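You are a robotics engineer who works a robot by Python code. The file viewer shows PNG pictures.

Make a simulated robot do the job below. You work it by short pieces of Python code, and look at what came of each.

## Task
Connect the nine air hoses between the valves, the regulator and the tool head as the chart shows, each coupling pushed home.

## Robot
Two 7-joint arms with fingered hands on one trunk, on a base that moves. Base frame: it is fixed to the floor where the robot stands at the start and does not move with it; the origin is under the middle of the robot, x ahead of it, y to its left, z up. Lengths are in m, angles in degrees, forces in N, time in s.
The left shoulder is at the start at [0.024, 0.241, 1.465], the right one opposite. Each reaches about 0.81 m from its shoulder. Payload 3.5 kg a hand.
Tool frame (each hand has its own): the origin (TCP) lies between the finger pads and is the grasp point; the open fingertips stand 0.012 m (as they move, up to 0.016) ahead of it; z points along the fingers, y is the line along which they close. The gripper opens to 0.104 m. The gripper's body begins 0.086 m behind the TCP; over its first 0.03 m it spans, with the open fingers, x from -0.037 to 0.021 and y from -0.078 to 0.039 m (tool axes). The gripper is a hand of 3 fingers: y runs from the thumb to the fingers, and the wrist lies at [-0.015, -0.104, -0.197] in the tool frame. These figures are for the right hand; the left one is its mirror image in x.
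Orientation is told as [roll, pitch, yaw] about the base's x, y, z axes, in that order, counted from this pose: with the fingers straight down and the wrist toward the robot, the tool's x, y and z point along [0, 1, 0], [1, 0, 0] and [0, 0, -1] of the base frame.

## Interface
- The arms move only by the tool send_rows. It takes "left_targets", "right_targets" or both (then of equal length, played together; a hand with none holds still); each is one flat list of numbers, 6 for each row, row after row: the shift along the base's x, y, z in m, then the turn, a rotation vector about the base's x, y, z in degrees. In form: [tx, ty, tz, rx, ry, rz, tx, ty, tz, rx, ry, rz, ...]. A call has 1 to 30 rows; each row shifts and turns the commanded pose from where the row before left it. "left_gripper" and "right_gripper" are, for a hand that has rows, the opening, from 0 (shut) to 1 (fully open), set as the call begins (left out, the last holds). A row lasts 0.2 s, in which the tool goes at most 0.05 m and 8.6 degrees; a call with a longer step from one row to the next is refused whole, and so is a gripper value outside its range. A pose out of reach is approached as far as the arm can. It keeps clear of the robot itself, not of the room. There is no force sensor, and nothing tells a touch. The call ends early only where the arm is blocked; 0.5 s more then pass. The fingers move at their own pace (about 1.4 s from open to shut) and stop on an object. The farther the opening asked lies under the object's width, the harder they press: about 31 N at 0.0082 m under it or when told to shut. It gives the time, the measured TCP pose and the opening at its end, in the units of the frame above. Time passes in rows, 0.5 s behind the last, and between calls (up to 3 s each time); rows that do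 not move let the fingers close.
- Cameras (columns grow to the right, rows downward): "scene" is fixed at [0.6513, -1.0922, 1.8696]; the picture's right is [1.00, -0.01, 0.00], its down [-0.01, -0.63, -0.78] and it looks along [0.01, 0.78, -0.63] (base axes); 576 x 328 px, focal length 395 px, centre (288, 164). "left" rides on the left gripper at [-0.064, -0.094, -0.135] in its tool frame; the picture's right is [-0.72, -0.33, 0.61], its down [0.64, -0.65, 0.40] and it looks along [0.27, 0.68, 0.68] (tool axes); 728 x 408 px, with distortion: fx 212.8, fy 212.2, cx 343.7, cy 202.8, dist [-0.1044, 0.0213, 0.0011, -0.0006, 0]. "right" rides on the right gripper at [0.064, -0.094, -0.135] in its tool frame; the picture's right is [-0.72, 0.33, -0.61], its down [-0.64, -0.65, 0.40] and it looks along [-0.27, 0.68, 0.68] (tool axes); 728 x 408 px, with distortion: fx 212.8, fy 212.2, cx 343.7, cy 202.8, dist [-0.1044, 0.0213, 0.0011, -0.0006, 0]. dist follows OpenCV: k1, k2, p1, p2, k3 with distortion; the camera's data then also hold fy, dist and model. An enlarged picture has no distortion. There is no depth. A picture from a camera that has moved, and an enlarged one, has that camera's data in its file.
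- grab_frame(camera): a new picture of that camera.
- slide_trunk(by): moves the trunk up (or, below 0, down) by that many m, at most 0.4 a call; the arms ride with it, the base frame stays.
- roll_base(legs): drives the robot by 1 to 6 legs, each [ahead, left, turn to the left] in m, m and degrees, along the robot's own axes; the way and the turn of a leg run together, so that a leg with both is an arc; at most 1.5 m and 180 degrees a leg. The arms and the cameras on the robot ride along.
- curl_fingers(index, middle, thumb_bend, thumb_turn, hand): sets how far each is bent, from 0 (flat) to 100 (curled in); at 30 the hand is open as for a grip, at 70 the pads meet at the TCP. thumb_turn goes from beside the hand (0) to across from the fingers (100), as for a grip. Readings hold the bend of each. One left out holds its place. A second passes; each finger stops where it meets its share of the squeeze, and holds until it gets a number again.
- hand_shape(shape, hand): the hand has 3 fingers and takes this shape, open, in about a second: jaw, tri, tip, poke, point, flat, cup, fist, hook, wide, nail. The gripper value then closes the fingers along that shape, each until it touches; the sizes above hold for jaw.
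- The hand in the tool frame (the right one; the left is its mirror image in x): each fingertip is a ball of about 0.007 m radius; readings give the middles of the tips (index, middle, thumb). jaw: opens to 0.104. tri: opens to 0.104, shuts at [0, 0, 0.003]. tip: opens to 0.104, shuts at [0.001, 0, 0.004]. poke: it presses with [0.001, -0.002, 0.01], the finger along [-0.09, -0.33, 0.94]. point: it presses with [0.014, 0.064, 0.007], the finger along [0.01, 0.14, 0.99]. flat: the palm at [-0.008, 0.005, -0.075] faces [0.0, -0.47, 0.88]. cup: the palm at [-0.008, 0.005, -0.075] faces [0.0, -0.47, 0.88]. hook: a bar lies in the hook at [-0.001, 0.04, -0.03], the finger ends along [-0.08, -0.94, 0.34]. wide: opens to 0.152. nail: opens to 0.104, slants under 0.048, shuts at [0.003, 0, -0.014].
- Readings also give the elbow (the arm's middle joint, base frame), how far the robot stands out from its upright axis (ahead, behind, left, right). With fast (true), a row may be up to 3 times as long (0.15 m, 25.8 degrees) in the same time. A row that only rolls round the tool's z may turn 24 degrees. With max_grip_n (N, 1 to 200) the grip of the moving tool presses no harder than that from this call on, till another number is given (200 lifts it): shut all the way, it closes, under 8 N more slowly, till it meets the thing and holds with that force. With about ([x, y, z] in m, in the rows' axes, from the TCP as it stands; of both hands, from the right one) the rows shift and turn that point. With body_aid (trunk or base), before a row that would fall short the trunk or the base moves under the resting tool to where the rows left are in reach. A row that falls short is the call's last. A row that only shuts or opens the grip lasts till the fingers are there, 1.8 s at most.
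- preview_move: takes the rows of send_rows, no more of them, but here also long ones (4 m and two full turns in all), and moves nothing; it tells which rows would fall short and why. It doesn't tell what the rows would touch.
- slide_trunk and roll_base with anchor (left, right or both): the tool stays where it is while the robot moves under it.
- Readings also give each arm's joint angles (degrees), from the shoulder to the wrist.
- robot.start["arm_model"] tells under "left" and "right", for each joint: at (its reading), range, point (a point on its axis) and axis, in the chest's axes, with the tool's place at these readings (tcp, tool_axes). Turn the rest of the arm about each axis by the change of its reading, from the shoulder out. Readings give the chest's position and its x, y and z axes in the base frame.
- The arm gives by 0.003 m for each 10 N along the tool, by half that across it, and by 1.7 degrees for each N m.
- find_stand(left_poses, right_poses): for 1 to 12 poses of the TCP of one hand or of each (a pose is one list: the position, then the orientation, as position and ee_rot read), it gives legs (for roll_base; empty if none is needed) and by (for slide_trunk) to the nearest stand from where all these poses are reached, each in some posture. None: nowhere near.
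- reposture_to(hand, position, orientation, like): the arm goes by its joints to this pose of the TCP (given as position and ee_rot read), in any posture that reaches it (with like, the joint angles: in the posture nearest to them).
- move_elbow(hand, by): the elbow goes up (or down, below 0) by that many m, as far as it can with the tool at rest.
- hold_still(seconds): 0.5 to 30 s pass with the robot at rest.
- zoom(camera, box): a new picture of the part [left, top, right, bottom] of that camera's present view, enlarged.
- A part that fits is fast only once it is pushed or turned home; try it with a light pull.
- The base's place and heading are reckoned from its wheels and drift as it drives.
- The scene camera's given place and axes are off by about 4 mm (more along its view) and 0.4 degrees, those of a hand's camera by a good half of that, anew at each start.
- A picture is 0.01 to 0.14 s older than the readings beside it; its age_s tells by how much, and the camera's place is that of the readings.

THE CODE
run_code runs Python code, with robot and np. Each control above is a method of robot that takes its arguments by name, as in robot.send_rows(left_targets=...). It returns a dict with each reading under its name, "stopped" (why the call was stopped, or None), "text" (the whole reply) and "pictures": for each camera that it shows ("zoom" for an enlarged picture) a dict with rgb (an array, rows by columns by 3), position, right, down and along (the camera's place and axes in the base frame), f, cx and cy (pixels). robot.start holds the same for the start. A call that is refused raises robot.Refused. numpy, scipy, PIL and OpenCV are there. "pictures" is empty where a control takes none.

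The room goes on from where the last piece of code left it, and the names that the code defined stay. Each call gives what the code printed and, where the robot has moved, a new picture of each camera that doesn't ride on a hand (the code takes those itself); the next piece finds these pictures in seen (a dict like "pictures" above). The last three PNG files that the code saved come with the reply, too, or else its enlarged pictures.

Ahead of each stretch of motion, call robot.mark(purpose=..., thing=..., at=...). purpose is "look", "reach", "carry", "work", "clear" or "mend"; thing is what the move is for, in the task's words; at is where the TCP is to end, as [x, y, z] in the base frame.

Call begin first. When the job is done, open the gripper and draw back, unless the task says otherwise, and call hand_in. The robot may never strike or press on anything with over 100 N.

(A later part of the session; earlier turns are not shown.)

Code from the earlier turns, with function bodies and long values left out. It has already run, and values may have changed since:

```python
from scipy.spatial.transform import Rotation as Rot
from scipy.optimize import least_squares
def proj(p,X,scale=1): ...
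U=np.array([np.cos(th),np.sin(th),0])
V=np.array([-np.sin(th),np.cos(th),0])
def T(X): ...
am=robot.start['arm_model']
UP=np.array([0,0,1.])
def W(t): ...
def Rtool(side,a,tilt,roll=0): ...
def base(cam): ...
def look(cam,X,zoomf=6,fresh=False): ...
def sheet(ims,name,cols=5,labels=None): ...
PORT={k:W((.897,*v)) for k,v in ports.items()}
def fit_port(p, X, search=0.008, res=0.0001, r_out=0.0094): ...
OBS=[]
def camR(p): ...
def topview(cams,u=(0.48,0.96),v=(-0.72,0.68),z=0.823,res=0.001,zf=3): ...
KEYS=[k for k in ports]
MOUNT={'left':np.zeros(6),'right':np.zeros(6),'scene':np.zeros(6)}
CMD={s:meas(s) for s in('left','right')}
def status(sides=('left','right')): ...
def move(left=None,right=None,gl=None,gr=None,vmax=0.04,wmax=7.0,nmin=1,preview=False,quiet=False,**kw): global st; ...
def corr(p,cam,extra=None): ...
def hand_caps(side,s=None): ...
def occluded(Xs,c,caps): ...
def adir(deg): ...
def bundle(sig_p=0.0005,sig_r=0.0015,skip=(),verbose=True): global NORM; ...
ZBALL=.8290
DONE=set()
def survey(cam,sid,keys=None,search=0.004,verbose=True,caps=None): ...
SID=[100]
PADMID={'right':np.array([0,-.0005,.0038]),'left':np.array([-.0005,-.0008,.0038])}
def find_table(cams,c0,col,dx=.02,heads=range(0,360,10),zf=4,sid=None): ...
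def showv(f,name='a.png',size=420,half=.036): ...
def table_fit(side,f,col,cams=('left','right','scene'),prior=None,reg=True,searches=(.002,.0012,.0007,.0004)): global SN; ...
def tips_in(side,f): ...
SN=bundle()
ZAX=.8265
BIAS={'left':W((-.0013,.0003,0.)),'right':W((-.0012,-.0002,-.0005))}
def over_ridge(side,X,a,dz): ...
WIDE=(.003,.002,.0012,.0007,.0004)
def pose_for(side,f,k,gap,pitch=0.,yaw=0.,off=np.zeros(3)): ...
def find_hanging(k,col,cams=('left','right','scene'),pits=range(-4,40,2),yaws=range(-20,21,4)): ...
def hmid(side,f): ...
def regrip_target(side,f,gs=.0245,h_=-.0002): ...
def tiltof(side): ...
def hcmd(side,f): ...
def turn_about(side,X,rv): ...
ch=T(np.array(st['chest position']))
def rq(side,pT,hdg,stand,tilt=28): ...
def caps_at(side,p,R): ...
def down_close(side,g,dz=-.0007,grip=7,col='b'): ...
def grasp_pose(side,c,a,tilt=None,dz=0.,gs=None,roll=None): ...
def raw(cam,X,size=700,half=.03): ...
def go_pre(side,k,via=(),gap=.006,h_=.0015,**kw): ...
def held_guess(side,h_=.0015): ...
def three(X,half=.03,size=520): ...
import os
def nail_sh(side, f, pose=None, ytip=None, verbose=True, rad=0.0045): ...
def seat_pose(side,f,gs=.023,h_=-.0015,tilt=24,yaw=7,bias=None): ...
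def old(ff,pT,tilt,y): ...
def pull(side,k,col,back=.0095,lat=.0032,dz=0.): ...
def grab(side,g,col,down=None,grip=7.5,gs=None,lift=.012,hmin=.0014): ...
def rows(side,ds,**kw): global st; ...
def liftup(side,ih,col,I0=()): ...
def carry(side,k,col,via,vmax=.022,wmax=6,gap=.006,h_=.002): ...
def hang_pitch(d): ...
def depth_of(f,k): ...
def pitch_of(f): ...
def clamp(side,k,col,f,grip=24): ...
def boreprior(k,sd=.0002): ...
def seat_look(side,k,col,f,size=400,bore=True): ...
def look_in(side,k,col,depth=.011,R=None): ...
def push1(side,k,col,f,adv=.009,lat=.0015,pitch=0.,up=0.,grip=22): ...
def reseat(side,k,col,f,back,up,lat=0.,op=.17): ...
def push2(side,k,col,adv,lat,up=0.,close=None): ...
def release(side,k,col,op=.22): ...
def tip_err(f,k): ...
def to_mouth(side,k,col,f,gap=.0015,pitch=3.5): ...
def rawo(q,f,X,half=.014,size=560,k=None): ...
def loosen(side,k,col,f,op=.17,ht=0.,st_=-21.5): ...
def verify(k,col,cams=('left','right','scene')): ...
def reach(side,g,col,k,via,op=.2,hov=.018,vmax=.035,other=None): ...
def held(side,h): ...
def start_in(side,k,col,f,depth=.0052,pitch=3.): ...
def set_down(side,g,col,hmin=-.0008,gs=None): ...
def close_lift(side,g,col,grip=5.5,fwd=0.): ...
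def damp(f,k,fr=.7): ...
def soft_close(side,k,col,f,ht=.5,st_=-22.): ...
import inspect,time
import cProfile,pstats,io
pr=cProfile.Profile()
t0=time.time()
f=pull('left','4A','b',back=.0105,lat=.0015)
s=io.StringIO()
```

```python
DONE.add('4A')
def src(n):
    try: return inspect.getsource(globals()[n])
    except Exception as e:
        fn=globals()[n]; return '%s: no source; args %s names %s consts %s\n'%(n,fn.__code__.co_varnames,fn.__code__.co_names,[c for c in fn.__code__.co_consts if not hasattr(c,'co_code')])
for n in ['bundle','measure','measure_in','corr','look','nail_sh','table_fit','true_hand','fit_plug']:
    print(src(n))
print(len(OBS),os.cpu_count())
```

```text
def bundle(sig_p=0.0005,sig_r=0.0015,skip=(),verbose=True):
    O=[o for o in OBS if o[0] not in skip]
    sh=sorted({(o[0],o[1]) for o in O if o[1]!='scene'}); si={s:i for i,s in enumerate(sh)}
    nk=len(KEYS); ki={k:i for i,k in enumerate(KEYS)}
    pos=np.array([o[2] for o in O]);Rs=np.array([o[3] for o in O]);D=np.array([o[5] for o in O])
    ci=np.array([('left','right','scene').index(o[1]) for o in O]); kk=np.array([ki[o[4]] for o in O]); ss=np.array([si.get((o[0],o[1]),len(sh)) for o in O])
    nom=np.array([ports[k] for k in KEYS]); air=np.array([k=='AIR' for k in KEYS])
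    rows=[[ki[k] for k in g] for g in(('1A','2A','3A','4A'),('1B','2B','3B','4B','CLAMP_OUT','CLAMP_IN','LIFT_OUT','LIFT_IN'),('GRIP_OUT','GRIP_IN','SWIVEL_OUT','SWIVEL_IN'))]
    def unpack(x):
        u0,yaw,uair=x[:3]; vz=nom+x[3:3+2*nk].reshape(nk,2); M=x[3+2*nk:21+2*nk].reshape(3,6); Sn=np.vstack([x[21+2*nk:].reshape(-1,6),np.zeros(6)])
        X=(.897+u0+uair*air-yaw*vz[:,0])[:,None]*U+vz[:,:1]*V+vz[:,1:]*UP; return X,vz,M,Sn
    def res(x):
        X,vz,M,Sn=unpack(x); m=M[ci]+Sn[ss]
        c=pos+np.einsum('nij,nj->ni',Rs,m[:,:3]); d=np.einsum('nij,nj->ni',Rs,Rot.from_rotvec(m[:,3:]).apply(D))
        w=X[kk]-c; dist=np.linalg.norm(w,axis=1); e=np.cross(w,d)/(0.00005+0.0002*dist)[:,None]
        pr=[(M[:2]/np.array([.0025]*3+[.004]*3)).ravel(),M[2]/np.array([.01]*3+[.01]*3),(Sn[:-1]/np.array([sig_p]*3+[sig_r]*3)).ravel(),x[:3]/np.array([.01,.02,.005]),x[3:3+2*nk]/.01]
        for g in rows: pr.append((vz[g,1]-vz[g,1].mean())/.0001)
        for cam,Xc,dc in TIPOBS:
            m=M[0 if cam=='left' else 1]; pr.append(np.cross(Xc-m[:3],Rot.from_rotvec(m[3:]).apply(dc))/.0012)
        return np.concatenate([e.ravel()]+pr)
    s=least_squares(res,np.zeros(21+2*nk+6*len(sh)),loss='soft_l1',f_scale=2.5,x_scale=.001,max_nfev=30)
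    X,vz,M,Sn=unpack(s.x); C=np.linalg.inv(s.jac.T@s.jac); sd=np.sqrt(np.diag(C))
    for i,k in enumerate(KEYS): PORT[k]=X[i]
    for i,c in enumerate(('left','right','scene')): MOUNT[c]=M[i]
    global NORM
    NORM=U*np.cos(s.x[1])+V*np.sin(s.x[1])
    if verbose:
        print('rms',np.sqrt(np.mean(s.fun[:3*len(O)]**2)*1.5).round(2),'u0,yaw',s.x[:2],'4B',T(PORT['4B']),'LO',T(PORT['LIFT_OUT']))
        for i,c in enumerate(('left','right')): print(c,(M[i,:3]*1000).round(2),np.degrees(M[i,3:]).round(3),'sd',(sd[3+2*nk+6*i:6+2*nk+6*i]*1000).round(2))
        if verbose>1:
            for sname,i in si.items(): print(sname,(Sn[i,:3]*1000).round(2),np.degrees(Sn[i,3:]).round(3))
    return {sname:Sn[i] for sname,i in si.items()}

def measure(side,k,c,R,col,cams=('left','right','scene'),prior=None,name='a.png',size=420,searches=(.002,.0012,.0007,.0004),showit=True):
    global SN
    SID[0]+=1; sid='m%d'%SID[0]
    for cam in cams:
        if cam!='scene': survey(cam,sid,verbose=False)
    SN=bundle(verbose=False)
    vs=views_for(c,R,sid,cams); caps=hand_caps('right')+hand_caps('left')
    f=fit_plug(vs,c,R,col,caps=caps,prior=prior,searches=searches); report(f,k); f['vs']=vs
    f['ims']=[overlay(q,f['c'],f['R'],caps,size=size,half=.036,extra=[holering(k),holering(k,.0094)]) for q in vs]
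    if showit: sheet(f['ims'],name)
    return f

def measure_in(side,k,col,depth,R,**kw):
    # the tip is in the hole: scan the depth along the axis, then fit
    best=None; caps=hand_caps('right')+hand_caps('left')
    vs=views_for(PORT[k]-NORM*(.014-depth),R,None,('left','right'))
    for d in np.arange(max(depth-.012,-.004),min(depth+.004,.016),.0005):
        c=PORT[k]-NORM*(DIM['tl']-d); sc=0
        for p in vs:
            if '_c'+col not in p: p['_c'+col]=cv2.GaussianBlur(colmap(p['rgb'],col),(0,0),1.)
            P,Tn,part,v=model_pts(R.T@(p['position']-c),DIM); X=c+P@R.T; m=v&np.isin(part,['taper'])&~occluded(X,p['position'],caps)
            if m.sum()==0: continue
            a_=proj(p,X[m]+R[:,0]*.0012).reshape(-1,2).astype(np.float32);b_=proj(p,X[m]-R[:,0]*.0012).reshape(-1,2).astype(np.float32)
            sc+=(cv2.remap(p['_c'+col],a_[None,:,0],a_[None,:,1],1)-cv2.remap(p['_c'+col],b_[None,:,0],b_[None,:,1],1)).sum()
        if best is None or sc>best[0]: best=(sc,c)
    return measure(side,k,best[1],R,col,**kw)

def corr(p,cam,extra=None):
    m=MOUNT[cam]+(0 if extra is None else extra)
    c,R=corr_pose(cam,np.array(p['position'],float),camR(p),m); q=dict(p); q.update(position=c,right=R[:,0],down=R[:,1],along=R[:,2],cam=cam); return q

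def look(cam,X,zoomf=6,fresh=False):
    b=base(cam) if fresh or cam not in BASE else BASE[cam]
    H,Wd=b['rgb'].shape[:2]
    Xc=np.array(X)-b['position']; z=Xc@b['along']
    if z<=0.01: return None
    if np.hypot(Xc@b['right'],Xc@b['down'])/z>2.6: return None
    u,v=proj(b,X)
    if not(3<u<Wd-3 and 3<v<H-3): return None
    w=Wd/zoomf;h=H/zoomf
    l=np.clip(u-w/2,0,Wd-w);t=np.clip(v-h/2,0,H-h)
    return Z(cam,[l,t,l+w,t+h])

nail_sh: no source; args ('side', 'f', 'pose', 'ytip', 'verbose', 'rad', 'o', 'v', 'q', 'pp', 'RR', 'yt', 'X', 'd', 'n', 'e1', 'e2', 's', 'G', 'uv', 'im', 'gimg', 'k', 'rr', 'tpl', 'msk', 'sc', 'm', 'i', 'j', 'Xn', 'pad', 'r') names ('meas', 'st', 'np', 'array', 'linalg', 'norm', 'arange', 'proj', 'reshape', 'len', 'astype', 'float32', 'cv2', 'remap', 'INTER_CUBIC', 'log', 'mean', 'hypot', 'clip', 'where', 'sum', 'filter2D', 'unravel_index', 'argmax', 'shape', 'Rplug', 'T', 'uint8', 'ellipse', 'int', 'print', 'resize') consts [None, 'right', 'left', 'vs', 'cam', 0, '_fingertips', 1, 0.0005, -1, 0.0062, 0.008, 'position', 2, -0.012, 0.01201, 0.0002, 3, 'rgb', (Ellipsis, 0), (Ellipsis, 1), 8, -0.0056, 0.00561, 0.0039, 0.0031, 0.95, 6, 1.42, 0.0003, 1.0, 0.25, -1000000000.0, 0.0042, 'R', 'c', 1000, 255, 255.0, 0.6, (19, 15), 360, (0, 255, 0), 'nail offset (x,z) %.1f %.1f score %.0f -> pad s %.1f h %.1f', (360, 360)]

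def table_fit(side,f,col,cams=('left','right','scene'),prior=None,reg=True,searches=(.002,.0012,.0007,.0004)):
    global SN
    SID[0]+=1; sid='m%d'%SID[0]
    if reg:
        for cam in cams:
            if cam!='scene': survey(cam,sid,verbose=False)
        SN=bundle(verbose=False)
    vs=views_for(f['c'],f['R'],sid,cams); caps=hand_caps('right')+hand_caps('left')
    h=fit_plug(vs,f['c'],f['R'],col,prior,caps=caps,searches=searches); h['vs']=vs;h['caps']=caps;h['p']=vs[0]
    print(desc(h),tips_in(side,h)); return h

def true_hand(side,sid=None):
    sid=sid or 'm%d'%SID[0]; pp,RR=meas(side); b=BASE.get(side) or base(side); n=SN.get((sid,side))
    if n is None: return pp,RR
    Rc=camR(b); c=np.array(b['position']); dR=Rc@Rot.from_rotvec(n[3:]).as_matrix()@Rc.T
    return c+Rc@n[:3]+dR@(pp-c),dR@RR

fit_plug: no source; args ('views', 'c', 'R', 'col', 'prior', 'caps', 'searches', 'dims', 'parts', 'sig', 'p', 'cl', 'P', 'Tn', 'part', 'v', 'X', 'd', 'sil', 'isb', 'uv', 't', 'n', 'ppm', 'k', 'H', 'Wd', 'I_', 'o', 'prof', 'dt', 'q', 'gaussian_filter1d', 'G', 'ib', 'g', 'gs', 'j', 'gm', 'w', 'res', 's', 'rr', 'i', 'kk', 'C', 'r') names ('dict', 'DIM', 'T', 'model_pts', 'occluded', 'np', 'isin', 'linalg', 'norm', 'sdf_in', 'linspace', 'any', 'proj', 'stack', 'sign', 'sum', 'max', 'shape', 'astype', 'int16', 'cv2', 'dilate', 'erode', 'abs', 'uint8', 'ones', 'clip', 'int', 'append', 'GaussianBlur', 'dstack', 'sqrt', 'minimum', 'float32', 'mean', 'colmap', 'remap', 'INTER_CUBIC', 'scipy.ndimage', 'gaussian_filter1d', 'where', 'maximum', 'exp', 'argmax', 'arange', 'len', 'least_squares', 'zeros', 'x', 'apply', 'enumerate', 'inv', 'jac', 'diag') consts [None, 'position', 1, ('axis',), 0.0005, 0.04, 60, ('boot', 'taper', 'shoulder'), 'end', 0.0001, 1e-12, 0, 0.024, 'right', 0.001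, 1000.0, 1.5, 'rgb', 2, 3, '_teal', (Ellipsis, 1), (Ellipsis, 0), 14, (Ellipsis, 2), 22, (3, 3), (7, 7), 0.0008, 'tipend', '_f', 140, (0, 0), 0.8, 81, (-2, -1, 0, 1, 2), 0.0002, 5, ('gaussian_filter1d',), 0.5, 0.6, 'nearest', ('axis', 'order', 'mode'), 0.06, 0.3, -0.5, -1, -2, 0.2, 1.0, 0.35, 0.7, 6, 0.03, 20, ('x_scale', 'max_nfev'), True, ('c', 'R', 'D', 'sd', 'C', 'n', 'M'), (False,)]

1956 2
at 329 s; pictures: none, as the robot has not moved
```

```python
bundle_full=bundle
PORT0={k:v.copy() for k,v in PORT.items()}; MOUNT0={k:v.copy() for k,v in MOUNT.items()}; NORM0=NORM.copy()
def bundle(sig_p=0.0005,sig_r=0.0015,skip=(),verbose=False):
    out=dict(SN); sid='m%d'%SID[0]
    for cam in('left','right'):
        O=[o for o in OBS if o[0]==sid and o[1]==cam]
        if not O: continue
        pos=np.array([o[2] for o in O]);Rs=np.array([o[3] for o in O]);D=np.array([o[5] for o in O]); X=np.array([PORT[o[4]] for o in O])
        def res(x):
            m=MOUNT[cam]+x; c=pos+Rs@m[:3]; d=np.einsum('nij,nj->ni',Rs,Rot.from_rotvec(m[3:]).apply(D))
            w=X-c; dist=np.linalg.norm(w,axis=1); e=np.cross(w,d)/(0.00005+0.0002*dist)[:,None]
            return np.r_[e.ravel(),x/np.array([sig_p]*3+[sig_r]*3)]
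        s=least_squares(res,np.zeros(6),loss='soft_l1',f_scale=2.5,x_scale=.001,max_nfev=30); out[(sid,cam)]=s.x
        if verbose: print(cam,[o[4] for o in O],(s.x[:3]*1000).round(2),np.degrees(s.x[3:]).round(3),'rms',np.sqrt(np.mean(s.fun[:-6]**2)).round(2))
    return out
print({k:np.round(v*1000,2) for k,v in SN.items() if k[0]=='m%d'%SID[0]})
bundle(verbose=True)
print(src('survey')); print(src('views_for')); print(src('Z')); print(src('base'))
for k in KEYS: print(k,T(PORT[k]).round(4))
t0=time.time(); p=robot.zoom(camera='left',box=[200,100,320,168]); print(time.time()-t0)
t0=time.time(); p=robot.grab_frame(camera='left'); print(time.time()-t0)
```

```text
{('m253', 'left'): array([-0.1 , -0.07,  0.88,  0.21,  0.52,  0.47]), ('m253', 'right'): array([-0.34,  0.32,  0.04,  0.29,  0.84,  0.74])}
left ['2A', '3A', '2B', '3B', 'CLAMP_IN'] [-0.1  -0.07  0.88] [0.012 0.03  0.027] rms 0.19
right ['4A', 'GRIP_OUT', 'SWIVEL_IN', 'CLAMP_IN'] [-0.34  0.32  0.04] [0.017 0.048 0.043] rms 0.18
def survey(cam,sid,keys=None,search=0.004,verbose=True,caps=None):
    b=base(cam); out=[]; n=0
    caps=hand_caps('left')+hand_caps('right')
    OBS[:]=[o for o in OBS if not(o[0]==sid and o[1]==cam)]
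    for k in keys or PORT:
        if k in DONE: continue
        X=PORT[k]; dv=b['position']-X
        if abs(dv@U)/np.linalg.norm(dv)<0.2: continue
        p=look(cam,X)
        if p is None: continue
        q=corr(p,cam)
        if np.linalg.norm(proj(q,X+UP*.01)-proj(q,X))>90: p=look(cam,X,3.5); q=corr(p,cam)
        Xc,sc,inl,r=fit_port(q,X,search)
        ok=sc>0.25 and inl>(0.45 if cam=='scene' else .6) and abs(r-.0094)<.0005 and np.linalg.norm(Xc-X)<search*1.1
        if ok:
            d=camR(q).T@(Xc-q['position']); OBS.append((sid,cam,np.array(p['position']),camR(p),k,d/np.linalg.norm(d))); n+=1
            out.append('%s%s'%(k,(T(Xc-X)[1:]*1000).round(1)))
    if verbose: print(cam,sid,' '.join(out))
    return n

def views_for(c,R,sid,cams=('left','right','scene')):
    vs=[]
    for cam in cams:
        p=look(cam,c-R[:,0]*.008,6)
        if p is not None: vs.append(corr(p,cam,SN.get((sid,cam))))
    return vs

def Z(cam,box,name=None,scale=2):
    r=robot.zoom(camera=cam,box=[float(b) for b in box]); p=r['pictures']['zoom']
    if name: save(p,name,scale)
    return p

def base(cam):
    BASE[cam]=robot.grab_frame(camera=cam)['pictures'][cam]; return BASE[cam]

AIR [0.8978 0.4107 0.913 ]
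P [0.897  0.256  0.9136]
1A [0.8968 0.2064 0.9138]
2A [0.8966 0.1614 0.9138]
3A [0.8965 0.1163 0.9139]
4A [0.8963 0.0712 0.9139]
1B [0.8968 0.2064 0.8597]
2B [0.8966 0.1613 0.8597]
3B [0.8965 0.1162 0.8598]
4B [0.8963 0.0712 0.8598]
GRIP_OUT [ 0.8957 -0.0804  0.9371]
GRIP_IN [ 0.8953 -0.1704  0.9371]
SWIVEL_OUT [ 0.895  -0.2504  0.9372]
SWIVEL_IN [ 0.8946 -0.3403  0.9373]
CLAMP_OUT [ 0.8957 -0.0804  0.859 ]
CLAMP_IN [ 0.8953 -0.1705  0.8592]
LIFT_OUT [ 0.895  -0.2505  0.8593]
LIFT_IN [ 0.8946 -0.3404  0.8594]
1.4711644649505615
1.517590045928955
at 329 s; pictures: 6202_zoom.png
```

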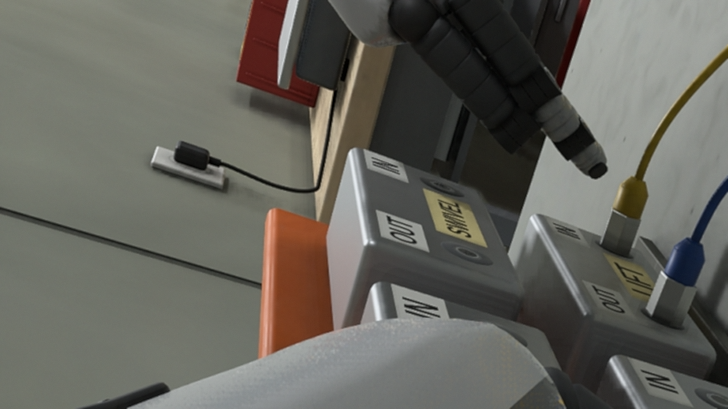

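```python
survey_all=survey
def survey(cam,sid,keys=None,search=0.004,verbose=True,caps=None,nmax=4,tries=7):
    b=base(cam); out=[]; n=0
    caps=hand_caps('left')+hand_caps('right')
    OBS[:]=[o for o in OBS if not(o[0]==sid and o[1]==cam)]
    ks=[k for k in (keys or PORT) if k not in DONE and k!='AIR']
    ks.sort(key=lambda k:np.linalg.norm(b['position']-PORT[k])/max(abs((b['position']-PORT[k])@U)/np.linalg.norm(b['position']-PORT[k]),.05)**.5)
    for k in ks:
        X=PORT[k]; dv=b['position']-X
        if abs(dv@U)/np.linalg.norm(dv)<0.2: continue
        ring=np.array([X-NORM*.001+.0094*(np.cos(t)*V+np.sin(t)*UP) for t in np.arange(0,6.28,.785)])
        if occluded(ring,np.array(b['position']),caps).mean()>.55: continue
        p=look(cam,X)
        if p is None: continue
        q=corr(p,cam)
        if np.linalg.norm(proj(q,X+UP*.01)-proj(q,X))>90: p=look(cam,X,3.5); q=corr(p,cam)
        Xc,sc,inl,r=fit_port(q,X,search); tries-=1
        ok=sc>0.25 and inl>(0.45 if cam=='scene' else .6) and abs(r-.0094)<.0005 and np.linalg.norm(Xc-X)<search*1.1
        if ok:
            d=camR(q).T@(Xc-q['position']); OBS.append((sid,cam,np.array(p['position']),camR(p),k,d/np.linalg.norm(d))); n+=1
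            out.append('%s%s'%(k,(T(Xc-X)[1:]*1000).round(1)))
        if n>=nmax or tries<=0: break
    if verbose: print(cam,sid,' '.join(out))
    return n
t0=time.time(); SID[0]+=1
for cam in('left','right'): survey(cam,'m%d'%SID[0])
SN=bundle(verbose=True); print(time.time()-t0)
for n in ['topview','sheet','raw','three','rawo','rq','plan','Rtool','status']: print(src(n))
```

```text
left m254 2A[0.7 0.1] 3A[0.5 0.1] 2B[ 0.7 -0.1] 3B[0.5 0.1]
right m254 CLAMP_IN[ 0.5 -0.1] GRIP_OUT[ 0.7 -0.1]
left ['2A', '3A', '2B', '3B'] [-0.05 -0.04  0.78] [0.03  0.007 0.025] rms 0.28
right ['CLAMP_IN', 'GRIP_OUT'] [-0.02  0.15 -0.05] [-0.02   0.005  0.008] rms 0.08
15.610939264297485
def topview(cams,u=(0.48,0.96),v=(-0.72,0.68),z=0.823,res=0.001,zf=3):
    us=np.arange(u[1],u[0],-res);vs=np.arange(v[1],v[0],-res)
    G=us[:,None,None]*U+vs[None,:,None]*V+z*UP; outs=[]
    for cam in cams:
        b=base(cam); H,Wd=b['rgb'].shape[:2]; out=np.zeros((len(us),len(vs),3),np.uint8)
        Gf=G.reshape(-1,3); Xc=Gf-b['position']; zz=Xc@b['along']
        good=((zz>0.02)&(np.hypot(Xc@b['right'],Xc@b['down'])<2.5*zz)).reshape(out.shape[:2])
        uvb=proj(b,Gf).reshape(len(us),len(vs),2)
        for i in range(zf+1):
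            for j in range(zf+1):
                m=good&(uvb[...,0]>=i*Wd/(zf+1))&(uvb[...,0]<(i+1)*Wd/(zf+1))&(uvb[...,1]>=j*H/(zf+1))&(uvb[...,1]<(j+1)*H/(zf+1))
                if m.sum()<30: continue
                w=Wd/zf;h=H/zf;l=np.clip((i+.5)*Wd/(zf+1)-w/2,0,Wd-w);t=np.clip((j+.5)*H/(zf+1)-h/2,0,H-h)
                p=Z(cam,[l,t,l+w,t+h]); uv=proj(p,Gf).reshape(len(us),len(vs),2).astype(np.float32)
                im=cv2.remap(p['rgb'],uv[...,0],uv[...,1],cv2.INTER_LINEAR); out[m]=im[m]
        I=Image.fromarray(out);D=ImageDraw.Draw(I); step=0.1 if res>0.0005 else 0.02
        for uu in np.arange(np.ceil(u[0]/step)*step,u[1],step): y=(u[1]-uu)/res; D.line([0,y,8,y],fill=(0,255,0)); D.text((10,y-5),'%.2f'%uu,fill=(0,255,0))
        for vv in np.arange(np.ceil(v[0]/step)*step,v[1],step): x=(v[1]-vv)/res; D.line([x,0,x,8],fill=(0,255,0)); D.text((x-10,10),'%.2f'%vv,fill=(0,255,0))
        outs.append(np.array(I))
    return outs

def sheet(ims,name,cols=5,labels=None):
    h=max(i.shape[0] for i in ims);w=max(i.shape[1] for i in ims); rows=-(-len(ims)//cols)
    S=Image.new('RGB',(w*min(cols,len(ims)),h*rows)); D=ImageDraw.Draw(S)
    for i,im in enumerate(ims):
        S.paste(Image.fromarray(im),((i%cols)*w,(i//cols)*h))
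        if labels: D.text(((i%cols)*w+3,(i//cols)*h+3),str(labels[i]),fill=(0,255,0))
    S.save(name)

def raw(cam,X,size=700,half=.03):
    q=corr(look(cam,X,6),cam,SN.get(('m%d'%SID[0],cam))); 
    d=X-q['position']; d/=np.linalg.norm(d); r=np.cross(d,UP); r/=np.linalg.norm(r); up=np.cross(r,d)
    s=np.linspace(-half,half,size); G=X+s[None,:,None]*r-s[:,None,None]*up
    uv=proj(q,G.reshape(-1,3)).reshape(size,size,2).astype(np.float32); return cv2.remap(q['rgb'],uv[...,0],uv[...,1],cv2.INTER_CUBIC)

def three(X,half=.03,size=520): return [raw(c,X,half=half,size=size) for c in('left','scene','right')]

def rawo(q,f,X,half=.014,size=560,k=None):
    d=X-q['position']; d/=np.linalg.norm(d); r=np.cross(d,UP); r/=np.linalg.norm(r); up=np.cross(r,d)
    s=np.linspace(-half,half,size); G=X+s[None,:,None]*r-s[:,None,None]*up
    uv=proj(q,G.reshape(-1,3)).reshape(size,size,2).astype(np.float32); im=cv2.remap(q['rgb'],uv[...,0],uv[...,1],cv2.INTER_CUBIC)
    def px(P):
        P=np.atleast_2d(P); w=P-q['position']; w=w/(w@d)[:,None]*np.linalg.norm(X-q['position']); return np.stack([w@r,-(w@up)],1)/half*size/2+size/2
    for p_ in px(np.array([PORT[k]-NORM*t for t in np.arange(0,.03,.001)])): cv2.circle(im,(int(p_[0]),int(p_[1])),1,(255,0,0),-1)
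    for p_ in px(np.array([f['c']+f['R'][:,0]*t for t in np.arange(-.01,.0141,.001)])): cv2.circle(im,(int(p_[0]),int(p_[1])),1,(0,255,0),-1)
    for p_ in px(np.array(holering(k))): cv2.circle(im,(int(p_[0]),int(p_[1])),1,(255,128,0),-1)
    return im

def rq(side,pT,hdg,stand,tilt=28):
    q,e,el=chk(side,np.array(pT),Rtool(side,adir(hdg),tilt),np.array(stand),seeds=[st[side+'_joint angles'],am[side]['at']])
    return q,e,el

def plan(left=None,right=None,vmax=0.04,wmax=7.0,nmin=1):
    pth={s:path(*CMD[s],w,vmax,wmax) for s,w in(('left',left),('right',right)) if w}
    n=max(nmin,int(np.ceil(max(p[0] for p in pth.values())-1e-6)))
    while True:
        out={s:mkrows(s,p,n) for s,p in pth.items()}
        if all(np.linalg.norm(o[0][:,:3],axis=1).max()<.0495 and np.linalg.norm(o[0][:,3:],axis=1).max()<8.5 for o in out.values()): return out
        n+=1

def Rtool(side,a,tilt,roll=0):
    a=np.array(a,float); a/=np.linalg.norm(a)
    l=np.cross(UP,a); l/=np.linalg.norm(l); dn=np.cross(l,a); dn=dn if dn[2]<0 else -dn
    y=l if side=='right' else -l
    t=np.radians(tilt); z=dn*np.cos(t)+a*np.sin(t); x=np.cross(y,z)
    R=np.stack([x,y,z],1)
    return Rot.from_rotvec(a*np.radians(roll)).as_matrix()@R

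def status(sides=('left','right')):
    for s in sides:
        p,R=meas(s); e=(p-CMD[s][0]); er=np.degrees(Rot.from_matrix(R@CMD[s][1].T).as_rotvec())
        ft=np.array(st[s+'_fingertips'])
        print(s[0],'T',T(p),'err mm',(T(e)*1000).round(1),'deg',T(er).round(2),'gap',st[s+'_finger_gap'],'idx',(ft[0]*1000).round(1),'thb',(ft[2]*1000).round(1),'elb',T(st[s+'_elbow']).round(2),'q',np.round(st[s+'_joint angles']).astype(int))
at 329 s; pictures: 6212_zoom.png, 6213_zoom.png, 6214_zoom.png
```

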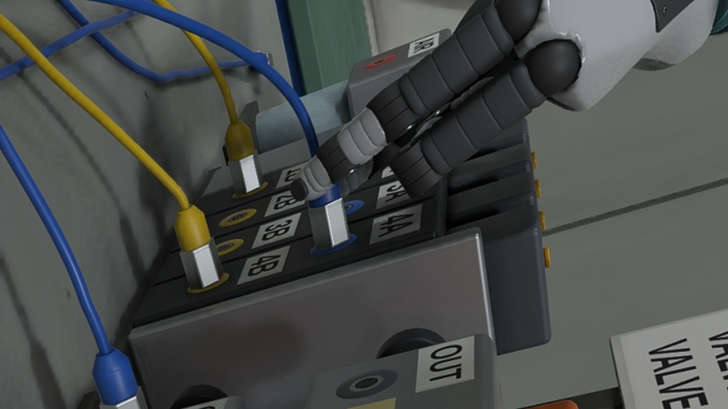

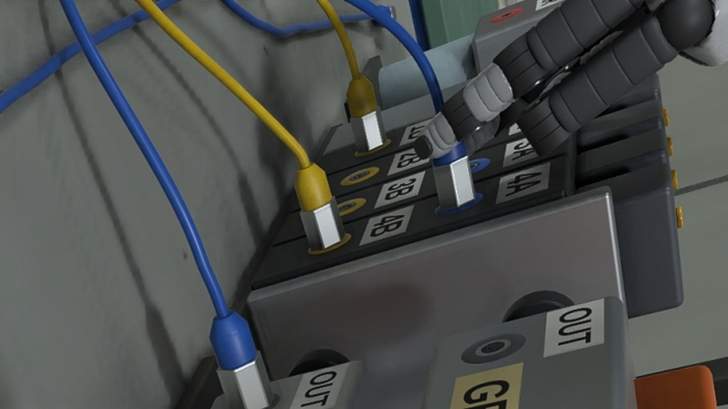

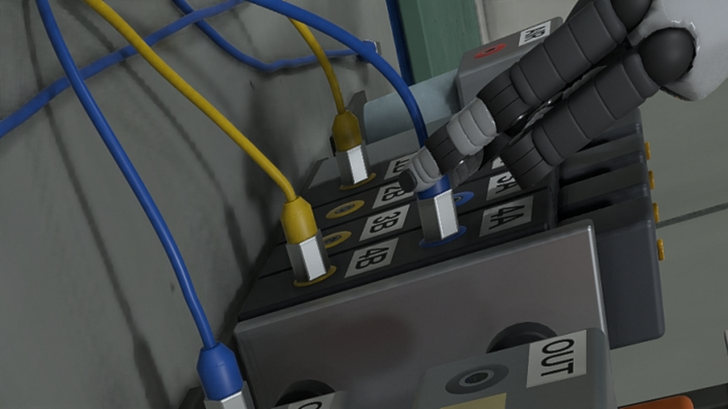

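```python
w=release('left','4A','b')
move(left=w,vmax=.02)
t0=time.time()
ims=topview(['scene','left'],u=(0.48,0.92),v=(-0.68,0.68),zf=2)
sheet(ims,'a.png',1); print(time.time()-t0)
sheet(verify('4A','b'),'b.png',3)
```

```text
l T [0.8574 0.073  0.946 ] err mm [-3.1  2.3 -0.9] deg [ 0.2   0.1  -0.17] gap 0.0232 idx [ 0.1 18.3  3.6] thb [  0.  -18.5   3.4] elb [0.62 0.31 1.31] q [ 107   24 -139   84  -11   11   74]
14.479827165603638
4A: tip gap -13.6 lateral 0.12 up -0.51 (sd 0.21 0.12) yaw -0.5 pitch -1.1 n [(54, 31), (123, 59), (109, 40)]
at 332 s; pictures: scene, a.png, b.png
```

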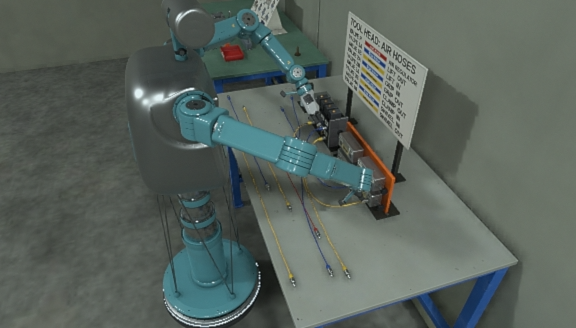

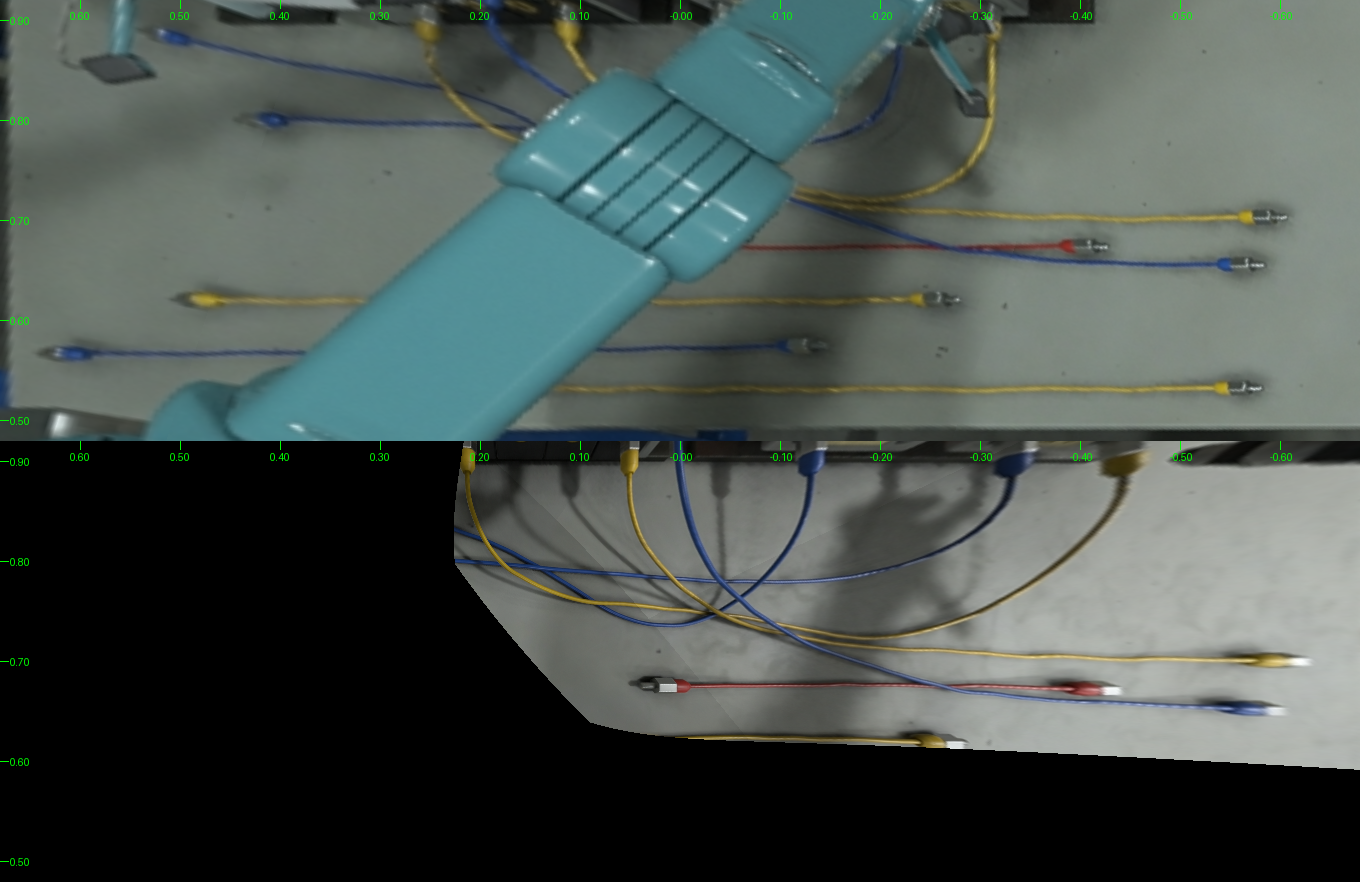

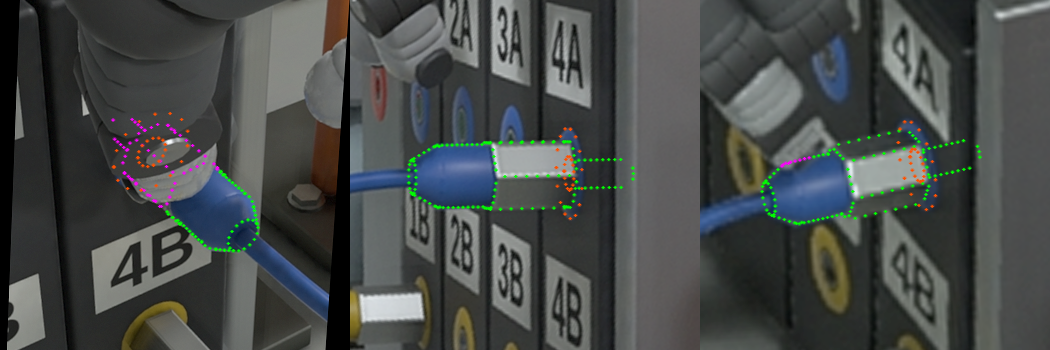

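```python
t0=time.time()
g=find_table(['left','right'],W((.677,.004,.8265)),'r',dx=.014,heads=range(70,111,10),zf=6)
showv(g,'a.png',size=400); print(time.time()-t0)
for pT,h_ in(((.677,.0,.828),90),((.70,.3,.86),90),((.71,.60,.83),90),((.72,.60,.83),80)):
    for tl in(28,40,50): print(pT,tl,rq('left',pT,h_,ch,tl))
status()
```

```text
coarse 23.6 c [0.6755 0.028  0.8265] head 89.8 pitch -1.3 roll -0.9 n [(127, 78), (102, 32)] sd [0.04 0.08 0.1 ]
3.8785557746887207
(0.677, 0.0, 0.828) 28 (array([  58.3017,   -0.218 , -110.2507,   88.82  ,   24.1242, -103.7978,   91.7619]), np.float64(2.0175718832002632e-16), array([0.5947, 0.1814, 1.1086]))
(0.677, 0.0, 0.828) 40 (array([  56.0533,   -8.1149, -111.9791,   76.915 ,   24.6479, -109.3707,   84.1986]), np.float64(2.090295064181058e-16), array([0.5819, 0.1406, 1.102 ]))
(0.677, 0.0, 0.828) 50 (array([ 13.4575, -18.3462, -55.7323,  64.7106, -56.8778, -99.7971,  35.9456]), np.float64(2.784182707472322e-16), array([0.424 , 0.092 , 1.0082]))
(0.7, 0.3, 0.86) 28 (array([ 50.208 ,  57.9849, -93.7218, 118.9936,   6.8707, -82.9488,  70.775 ]), np.float64(1.7257751543232098e-16), array([0.4837, 0.4501, 1.1563]))
(0.7, 0.3, 0.86) 40 (array([ 50.6868,  50.3385, -97.3138, 115.312 ,   2.8326, -95.5102,  67.2205]), np.float64(2.2304064355143775e-16), array([0.5069, 0.4235, 1.1369]))
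(0.7, 0.3, 0.86) 50 (array([  51.3312,   43.9856, -101.3192,  110.5086,    0.1616, -104.0988,   64.5469]), np.float64(1.5453043181676583e-16), array([0.5245, 0.3987, 1.1233]))
(0.71, 0.6, 0.83) 28 (array([ 46.2542,  77.4836, -91.8537,  78.652 ,   9.6029, -23.4996,  62.3156]), np.float64(2.0725751840372883e-16), array([0.4102, 0.4977, 1.2103]))
(0.71, 0.6, 0.83) 40 (array([ 42.4845,  74.692 , -89.7873,  82.2208,  -2.6056, -38.4552,  66.1416]), np.float64(2.31898571437894e-16), array([0.4159, 0.4928, 1.1965]))
(0.71, 0.6, 0.83) 50 (array([ 39.8402,  71.0089, -89.1252,  82.3777,  -9.4379, -49.7757,  65.7041]), np.float64(2.8981747935299044e-16), array([0.424 , 0.4854, 1.1797]))
(0.72, 0.6, 0.83) 28 (array([ 50.3217,  77.2511, -97.4141,  74.4561,   2.3018, -12.4542,  63.6813]), np.float64(1.0810765826367991e-14), array([0.4136, 0.4974, 1.2125]))
(0.72, 0.6, 0.83) 40 (array([ 41.7909,  75.8207, -90.0899,  79.699 , -12.4684, -28.2196,  69.0548]), np.float64(2.2657596071677954e-16), array([0.4111, 0.4949, 1.1997]))
(0.72, 0.6, 0.83) 50 (array([ 38.3469,  72.9428, -89.051 ,  80.9849, -19.7655, -40.3602,  69.2606]), np.float64(4.1582012852727597e-16), array([0.4156, 0.4894, 1.185 ]))
l T [0.8574 0.073  0.946 ] err mm [-3.1  2.3 -0.9] deg [ 0.2   0.1  -0.17] gap 0.0232 idx [ 0.1 18.3  3.6] thb [  0.  -18.5   3.4] elb [0.62 0.31 1.31] q [ 107   24 -139   84  -11   11   74]
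r T [ 0.8568 -0.3403  0.8914] err mm [ 0.8 -0.2  0.6] deg [-0.   -0.1  -0.06] gap 0.0227 idx [ 0.6 18.4  3.7] thb [ -0.3 -20.1   3. ] elb [ 0.56 -0.48  1.24] q [  92   48 -129   68  -12   34   50]
at 332 s; pictures: a.png
```

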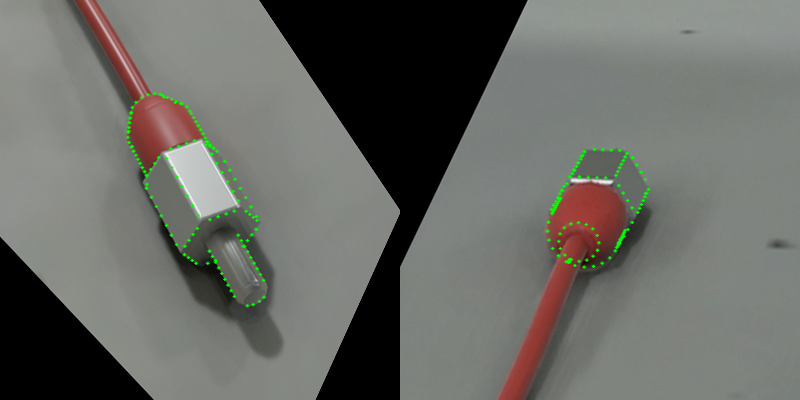

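```python
print(am['left']['range'] if 'range' in am['left'] else am['left'].keys())
TILT=36
pg,Rg=grasp_pose('left',g['c'],g['R'][:,0])
via=[(W((.80,.06,.95)),Rtool('left',adir(25),28)),(W((.70,.015,.90)),Rtool('left',adir(72),33))]
move(left=via+[(pg+UP*.032,Rg),(pg+UP*.018,Rg),(pg,Rg)],preview=True)
print(BIAS,ZBALL,ZAX,PADMID)
```

```text
[[-66.0, 170.0], [-23.0, 147.0], [-147.0, 147.0], [2.0, 144.0], [-164.0, 164.0], [-115.0, 115.0], [-172.0, 172.0]]
14 rows; every row is in reach
left fingertips at the last pose, as now bent (base frame): [[0.66, 0.213, 0.829], [0.644, 0.183, 0.876], [0.624, 0.201, 0.83]]
{'left': array([-0.0021,  0.0002,  0.    ]), 'right': array([ 0.0001, -0.0003,  0.0003])} 0.829 0.8265 {'right': array([ 0.    , -0.0005,  0.0038]), 'left': array([-0.0005, -0.0008,  0.0038])}
at 332 s; pictures: scene
```

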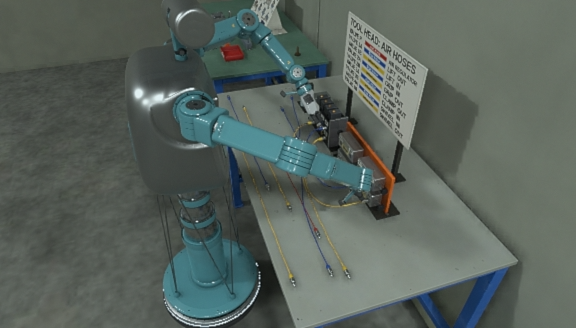

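```python
t0=time.time()
g=reach('left',g,'r','AIR',via,op=.22)
print(time.time()-t0)
```

```text
l T [0.674  0.0047 0.8505] err mm [-4.1  0.9  0.1] deg [0.   0.2  0.05] gap 0.0232 idx [ 0.1 18.3  3.6] thb [  0.  -18.5   3.4] elb [0.59 0.16 1.11] q [  63   -4 -109   87   24 -112   86]
c [0.6759 0.0278 0.8262] head 89.1 pitch -0.9 roll -0.5 n [(87, 65), (102, 31)] sd [0.08 0.09 0.09] [array([-21.1, -16.9,  22. ]), array([-21.7,  19.8,  21.5])]
[-21.6   0.1  20.5] [-21.7   2.1  21.2]
27.016145944595337
at 335 s; pictures: scene, a.png
```

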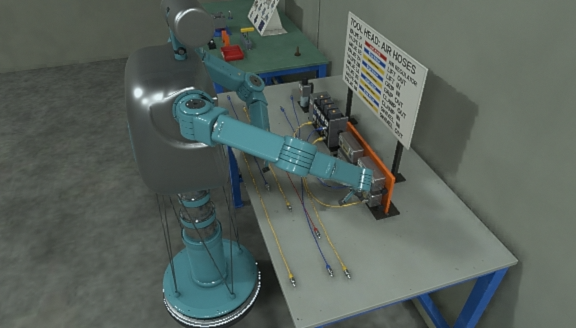

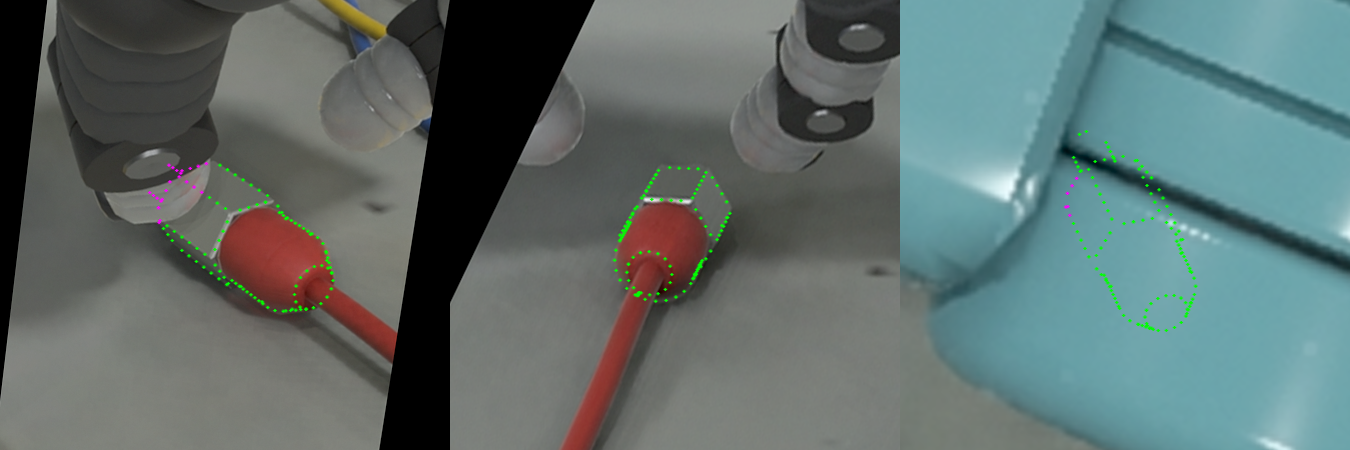

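```python
t0=time.time()
g=set_down('left',g,'r')
lat=hmid('left',g)[1]
if abs(lat)<1.6:
    rows('left',[UP*.0005]+[np.zeros(3)]*4,left_gripper=0.,max_grip_n=5.5)
    rows('left',[UP*z for z in(.0008,.0008,.001,.0016,.002)])
    h=table_fit('left',dict(c=g['c']+UP*.004,R=g['R']),'r',cams=('left','right'),searches=WIDE); print(hmid('left',h)); showv(h,'a.png',size=450,half=.03); print(held('left',h))
print(time.time()-t0)
```

```text
shift [  2.2  -0.2 -21.7]
l T [0.6773 0.0027 0.8314] err mm [-3.  -0.9  2.8] deg [ 0.2  -0.1   0.23] gap 0.0232 idx [-0.1 18.9  4.1] thb [  2.3 -18.3   2.7] elb [0.58 0.17 1.09] q [  58   -4 -107   83   18 -110   82]
c [0.6752 0.0287 0.8256] head 89.6 pitch -0.2 roll 0.7 n [(55, 33), (99, 44)] sd [0.1  0.09 0.14] [array([-23.4, -21. ,   2.5]), array([-22.1,  16.2,   4.4])]
open [-22.4  -2.5  -0.4] [-23.8  -1.3   2.2]
l T [0.6809 0.0024 0.8314] err mm [ 0.5 -1.2  2.3] deg [ 0.09 -0.6   0.12] gap 0.0047 idx [-0.1 11.2  4.6] thb [ -0.4 -10.9   2.9] elb [0.57 0.16 1.08] q [  57   -3 -106   83   16 -110   82]
l T [0.6783 0.0039 0.8345] err mm [-2.   0.3 -0.8] deg [-0.   -0.1   0.02] gap 0.0046 idx [-0.3  9.7  4.3] thb [ -0.2 -12.4   2.7] elb [0.56 0.17 1.07] q [  53   -2 -100   84    9 -112   76]
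c [0.6798 0.0278 0.8268] head 84.6 pitch -3.7 roll 37.0 n [(46, 30), (60, 25)] sd [0.15 0.11 0.15] [array([-20.9, -10.2,   3.2]), array([-23.6,  11.8,   3.9])]
[-22.2   0.2   3.2]
tips apart 22.2
True
61.395843267440796
at 339 s; pictures: scene, a.png
```

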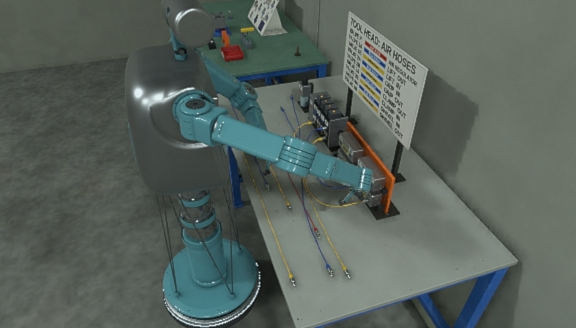

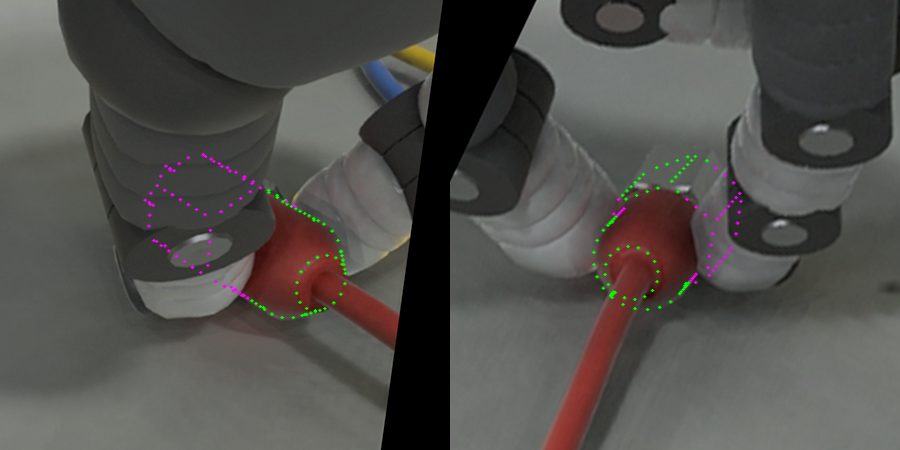

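```python
pc,Rc=CMD['left']
Rq=Rtool('left',adir(88),TILT,-1)
end=W((.712,.585,T(pc)[2]+.004))
robot.mark(purpose='carry',thing='red hose, aside toward the regulator',at=[float(x) for x in end-UP*.007])
move(left=[(pc+V*.03+UP*.005,Rc),(W((.685,.24,T(pc)[2]+.006)),Rq)],vmax=.017)
if held('left',None):
    move(left=[(W((.70,.45,T(pc)[2]+.006)),Rq),(end,Rq)],vmax=.028)
    held('left',None)
ims=topview(['scene','right'],u=(0.48,0.92),v=(-0.68,0.68),zf=2)
sheet(ims,'a.png',1)
```

```text
l T [0.6813 0.24   0.841 ] err mm [-3.7 -0.  -0.3] deg [-0.  -0.1  0. ] gap 0.0039 idx [-0.7 11.   4.8] thb [ -0.2 -12.4   2.7] elb [0.53 0.39 1.12] q [  57   42 -105  115    3  -99   76]
tips apart 23.5
l T [0.7104 0.5867 0.8376] err mm [-1.6  1.7 -1.7] deg [-0.  -0.1  0. ] gap 0.0039 idx [-0.7 11.   4.8] thb [ -0.2 -12.4   2.7] elb [0.41 0.5  1.21] q [  60   77 -104   86   -3  -35   71]
tips apart 23.5
at 345 s; pictures: scene, a.png
```

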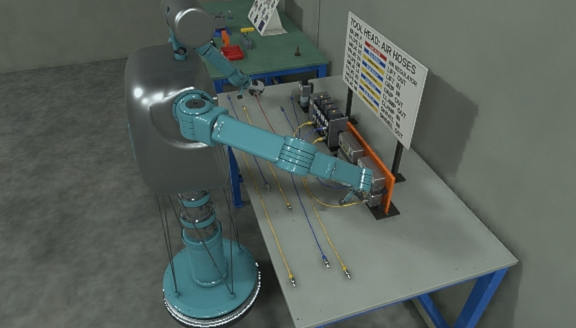

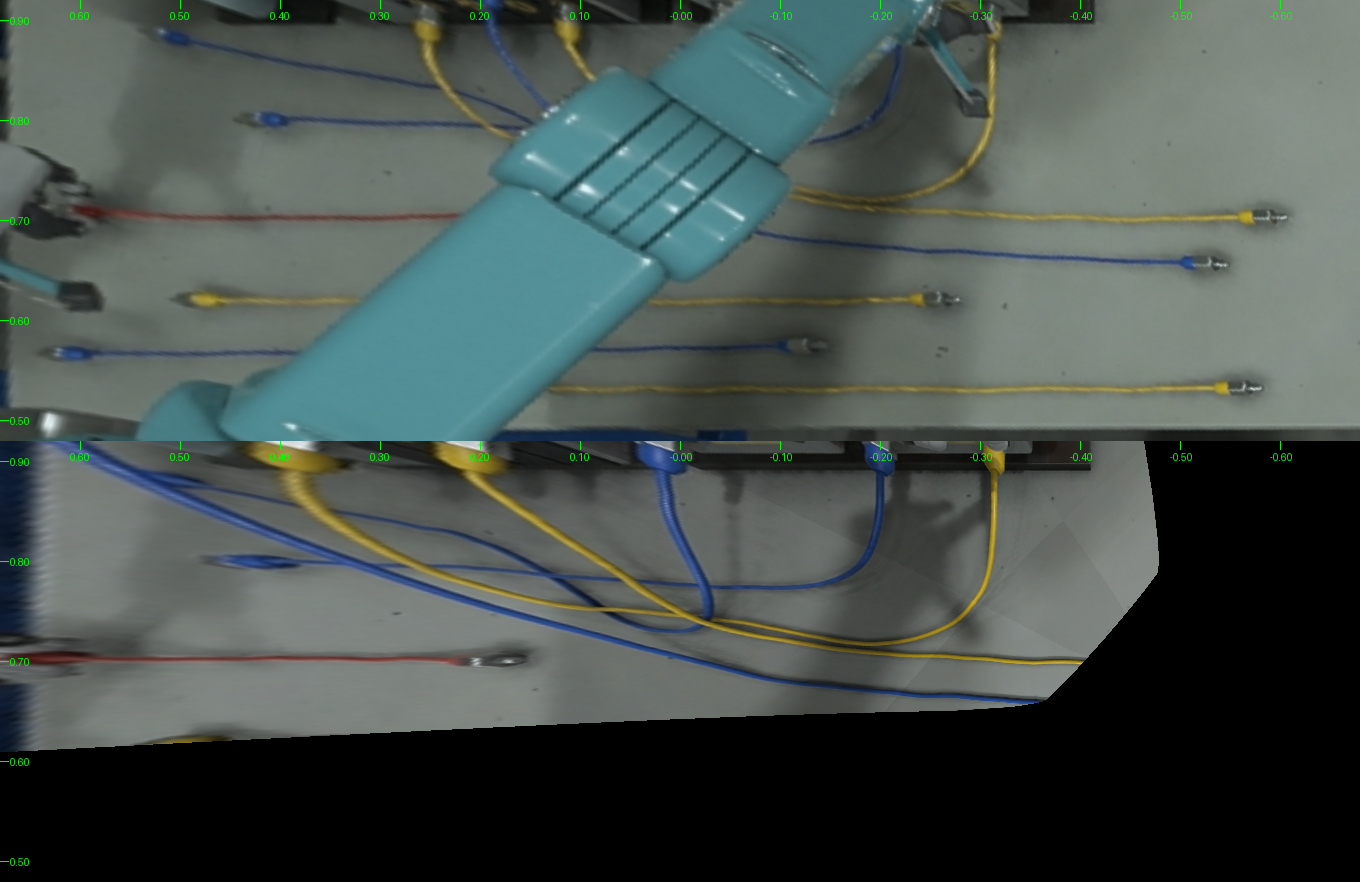

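```python
g=find_table(['scene','right'],W((.62,-.238,.8277)),'y',dx=.014,heads=range(250,291,10),zf=6)
showv(g,'a.png',size=400)
for pT,h_ in(((.62,-.24,.828),-90),((.576,-.11,.828),-90)):
    for tl in(28,36,43,50): print(pT,tl,np.round(rq('right',pT,h_,ch,tl)[0]),rq('right',pT,h_,ch,tl)[1:])
TILT=48
pg,Rg=grasp_pose('right',g['c'],g['R'][:,0])
via=[(W((.80,-.32,.92)),Rtool('right',adir(-22),28)),(W((.66,-.25,.895)),Rtool('right',adir(-72),44))]
move(right=via+[(pg+UP*.032,Rg),(pg+UP*.018,Rg),(pg,Rg)],preview=True)
```

```text
coarse 11.6 c [ 0.621  -0.2643  0.8265] head -89.2 pitch -0.2 roll -1.8 n [(124, 59)] sd [0.12 0.44 0.4 ]
(0.62, -0.24, 0.828) 28 [  38.   38.  -95.  121.   -4. -106.   77.] (np.float64(2.687262941521836e-16), array([ 0.4977, -0.4331,  1.071 ]))
(0.62, -0.24, 0.828) 36 [  41.   32. -100.  116.   -3. -113.   76.] (np.float64(1.893182480634027e-16), array([ 0.516 , -0.4072,  1.0668]))
(0.62, -0.24, 0.828) 43 [-16.   4. -35. 112. -58. -83.  19.] (np.float64(2.3214718259893336e-16), array([ 0.2853, -0.2756,  0.9783]))
(0.62, -0.24, 0.828) 50 [-15.   2. -36. 106. -66. -84.  19.] (np.float64(2.369739020473517e-16), array([ 0.2897, -0.2636,  0.9775]))
(0.576, -0.11, 0.828) 28 [-16.  -4. -49. 110. -59. -88.  31.] (np.float64(1.5007303845980417e-16), array([ 0.2766, -0.2298,  0.983 ]))
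(0.576, -0.11, 0.828) 36 [-16.  -7. -50. 103. -66. -90.  29.] (np.float64(1.784482789355166e-16), array([ 0.2819, -0.2118,  0.985 ]))
(0.576, -0.11, 0.828) 43 [-14. -10. -50.  97. -72. -92.  29.] (np.float64(1.7918717477490483e-16), array([ 0.2882, -0.1979,  0.9869]))
(0.576, -0.11, 0.828) 50 [-13. -12. -51.  90. -77. -94.  28.] (np.float64(3.0188793828862764e-16), array([ 0.296 , -0.1854,  0.989 ]))
15 rows; every row is in reach
right fingertips at the last pose, as now bent (base frame): [[0.683, -0.043, 0.83], [0.652, -0.019, 0.87], [0.647, -0.054, 0.83]]
at 345 s; pictures: scene, a.png
```

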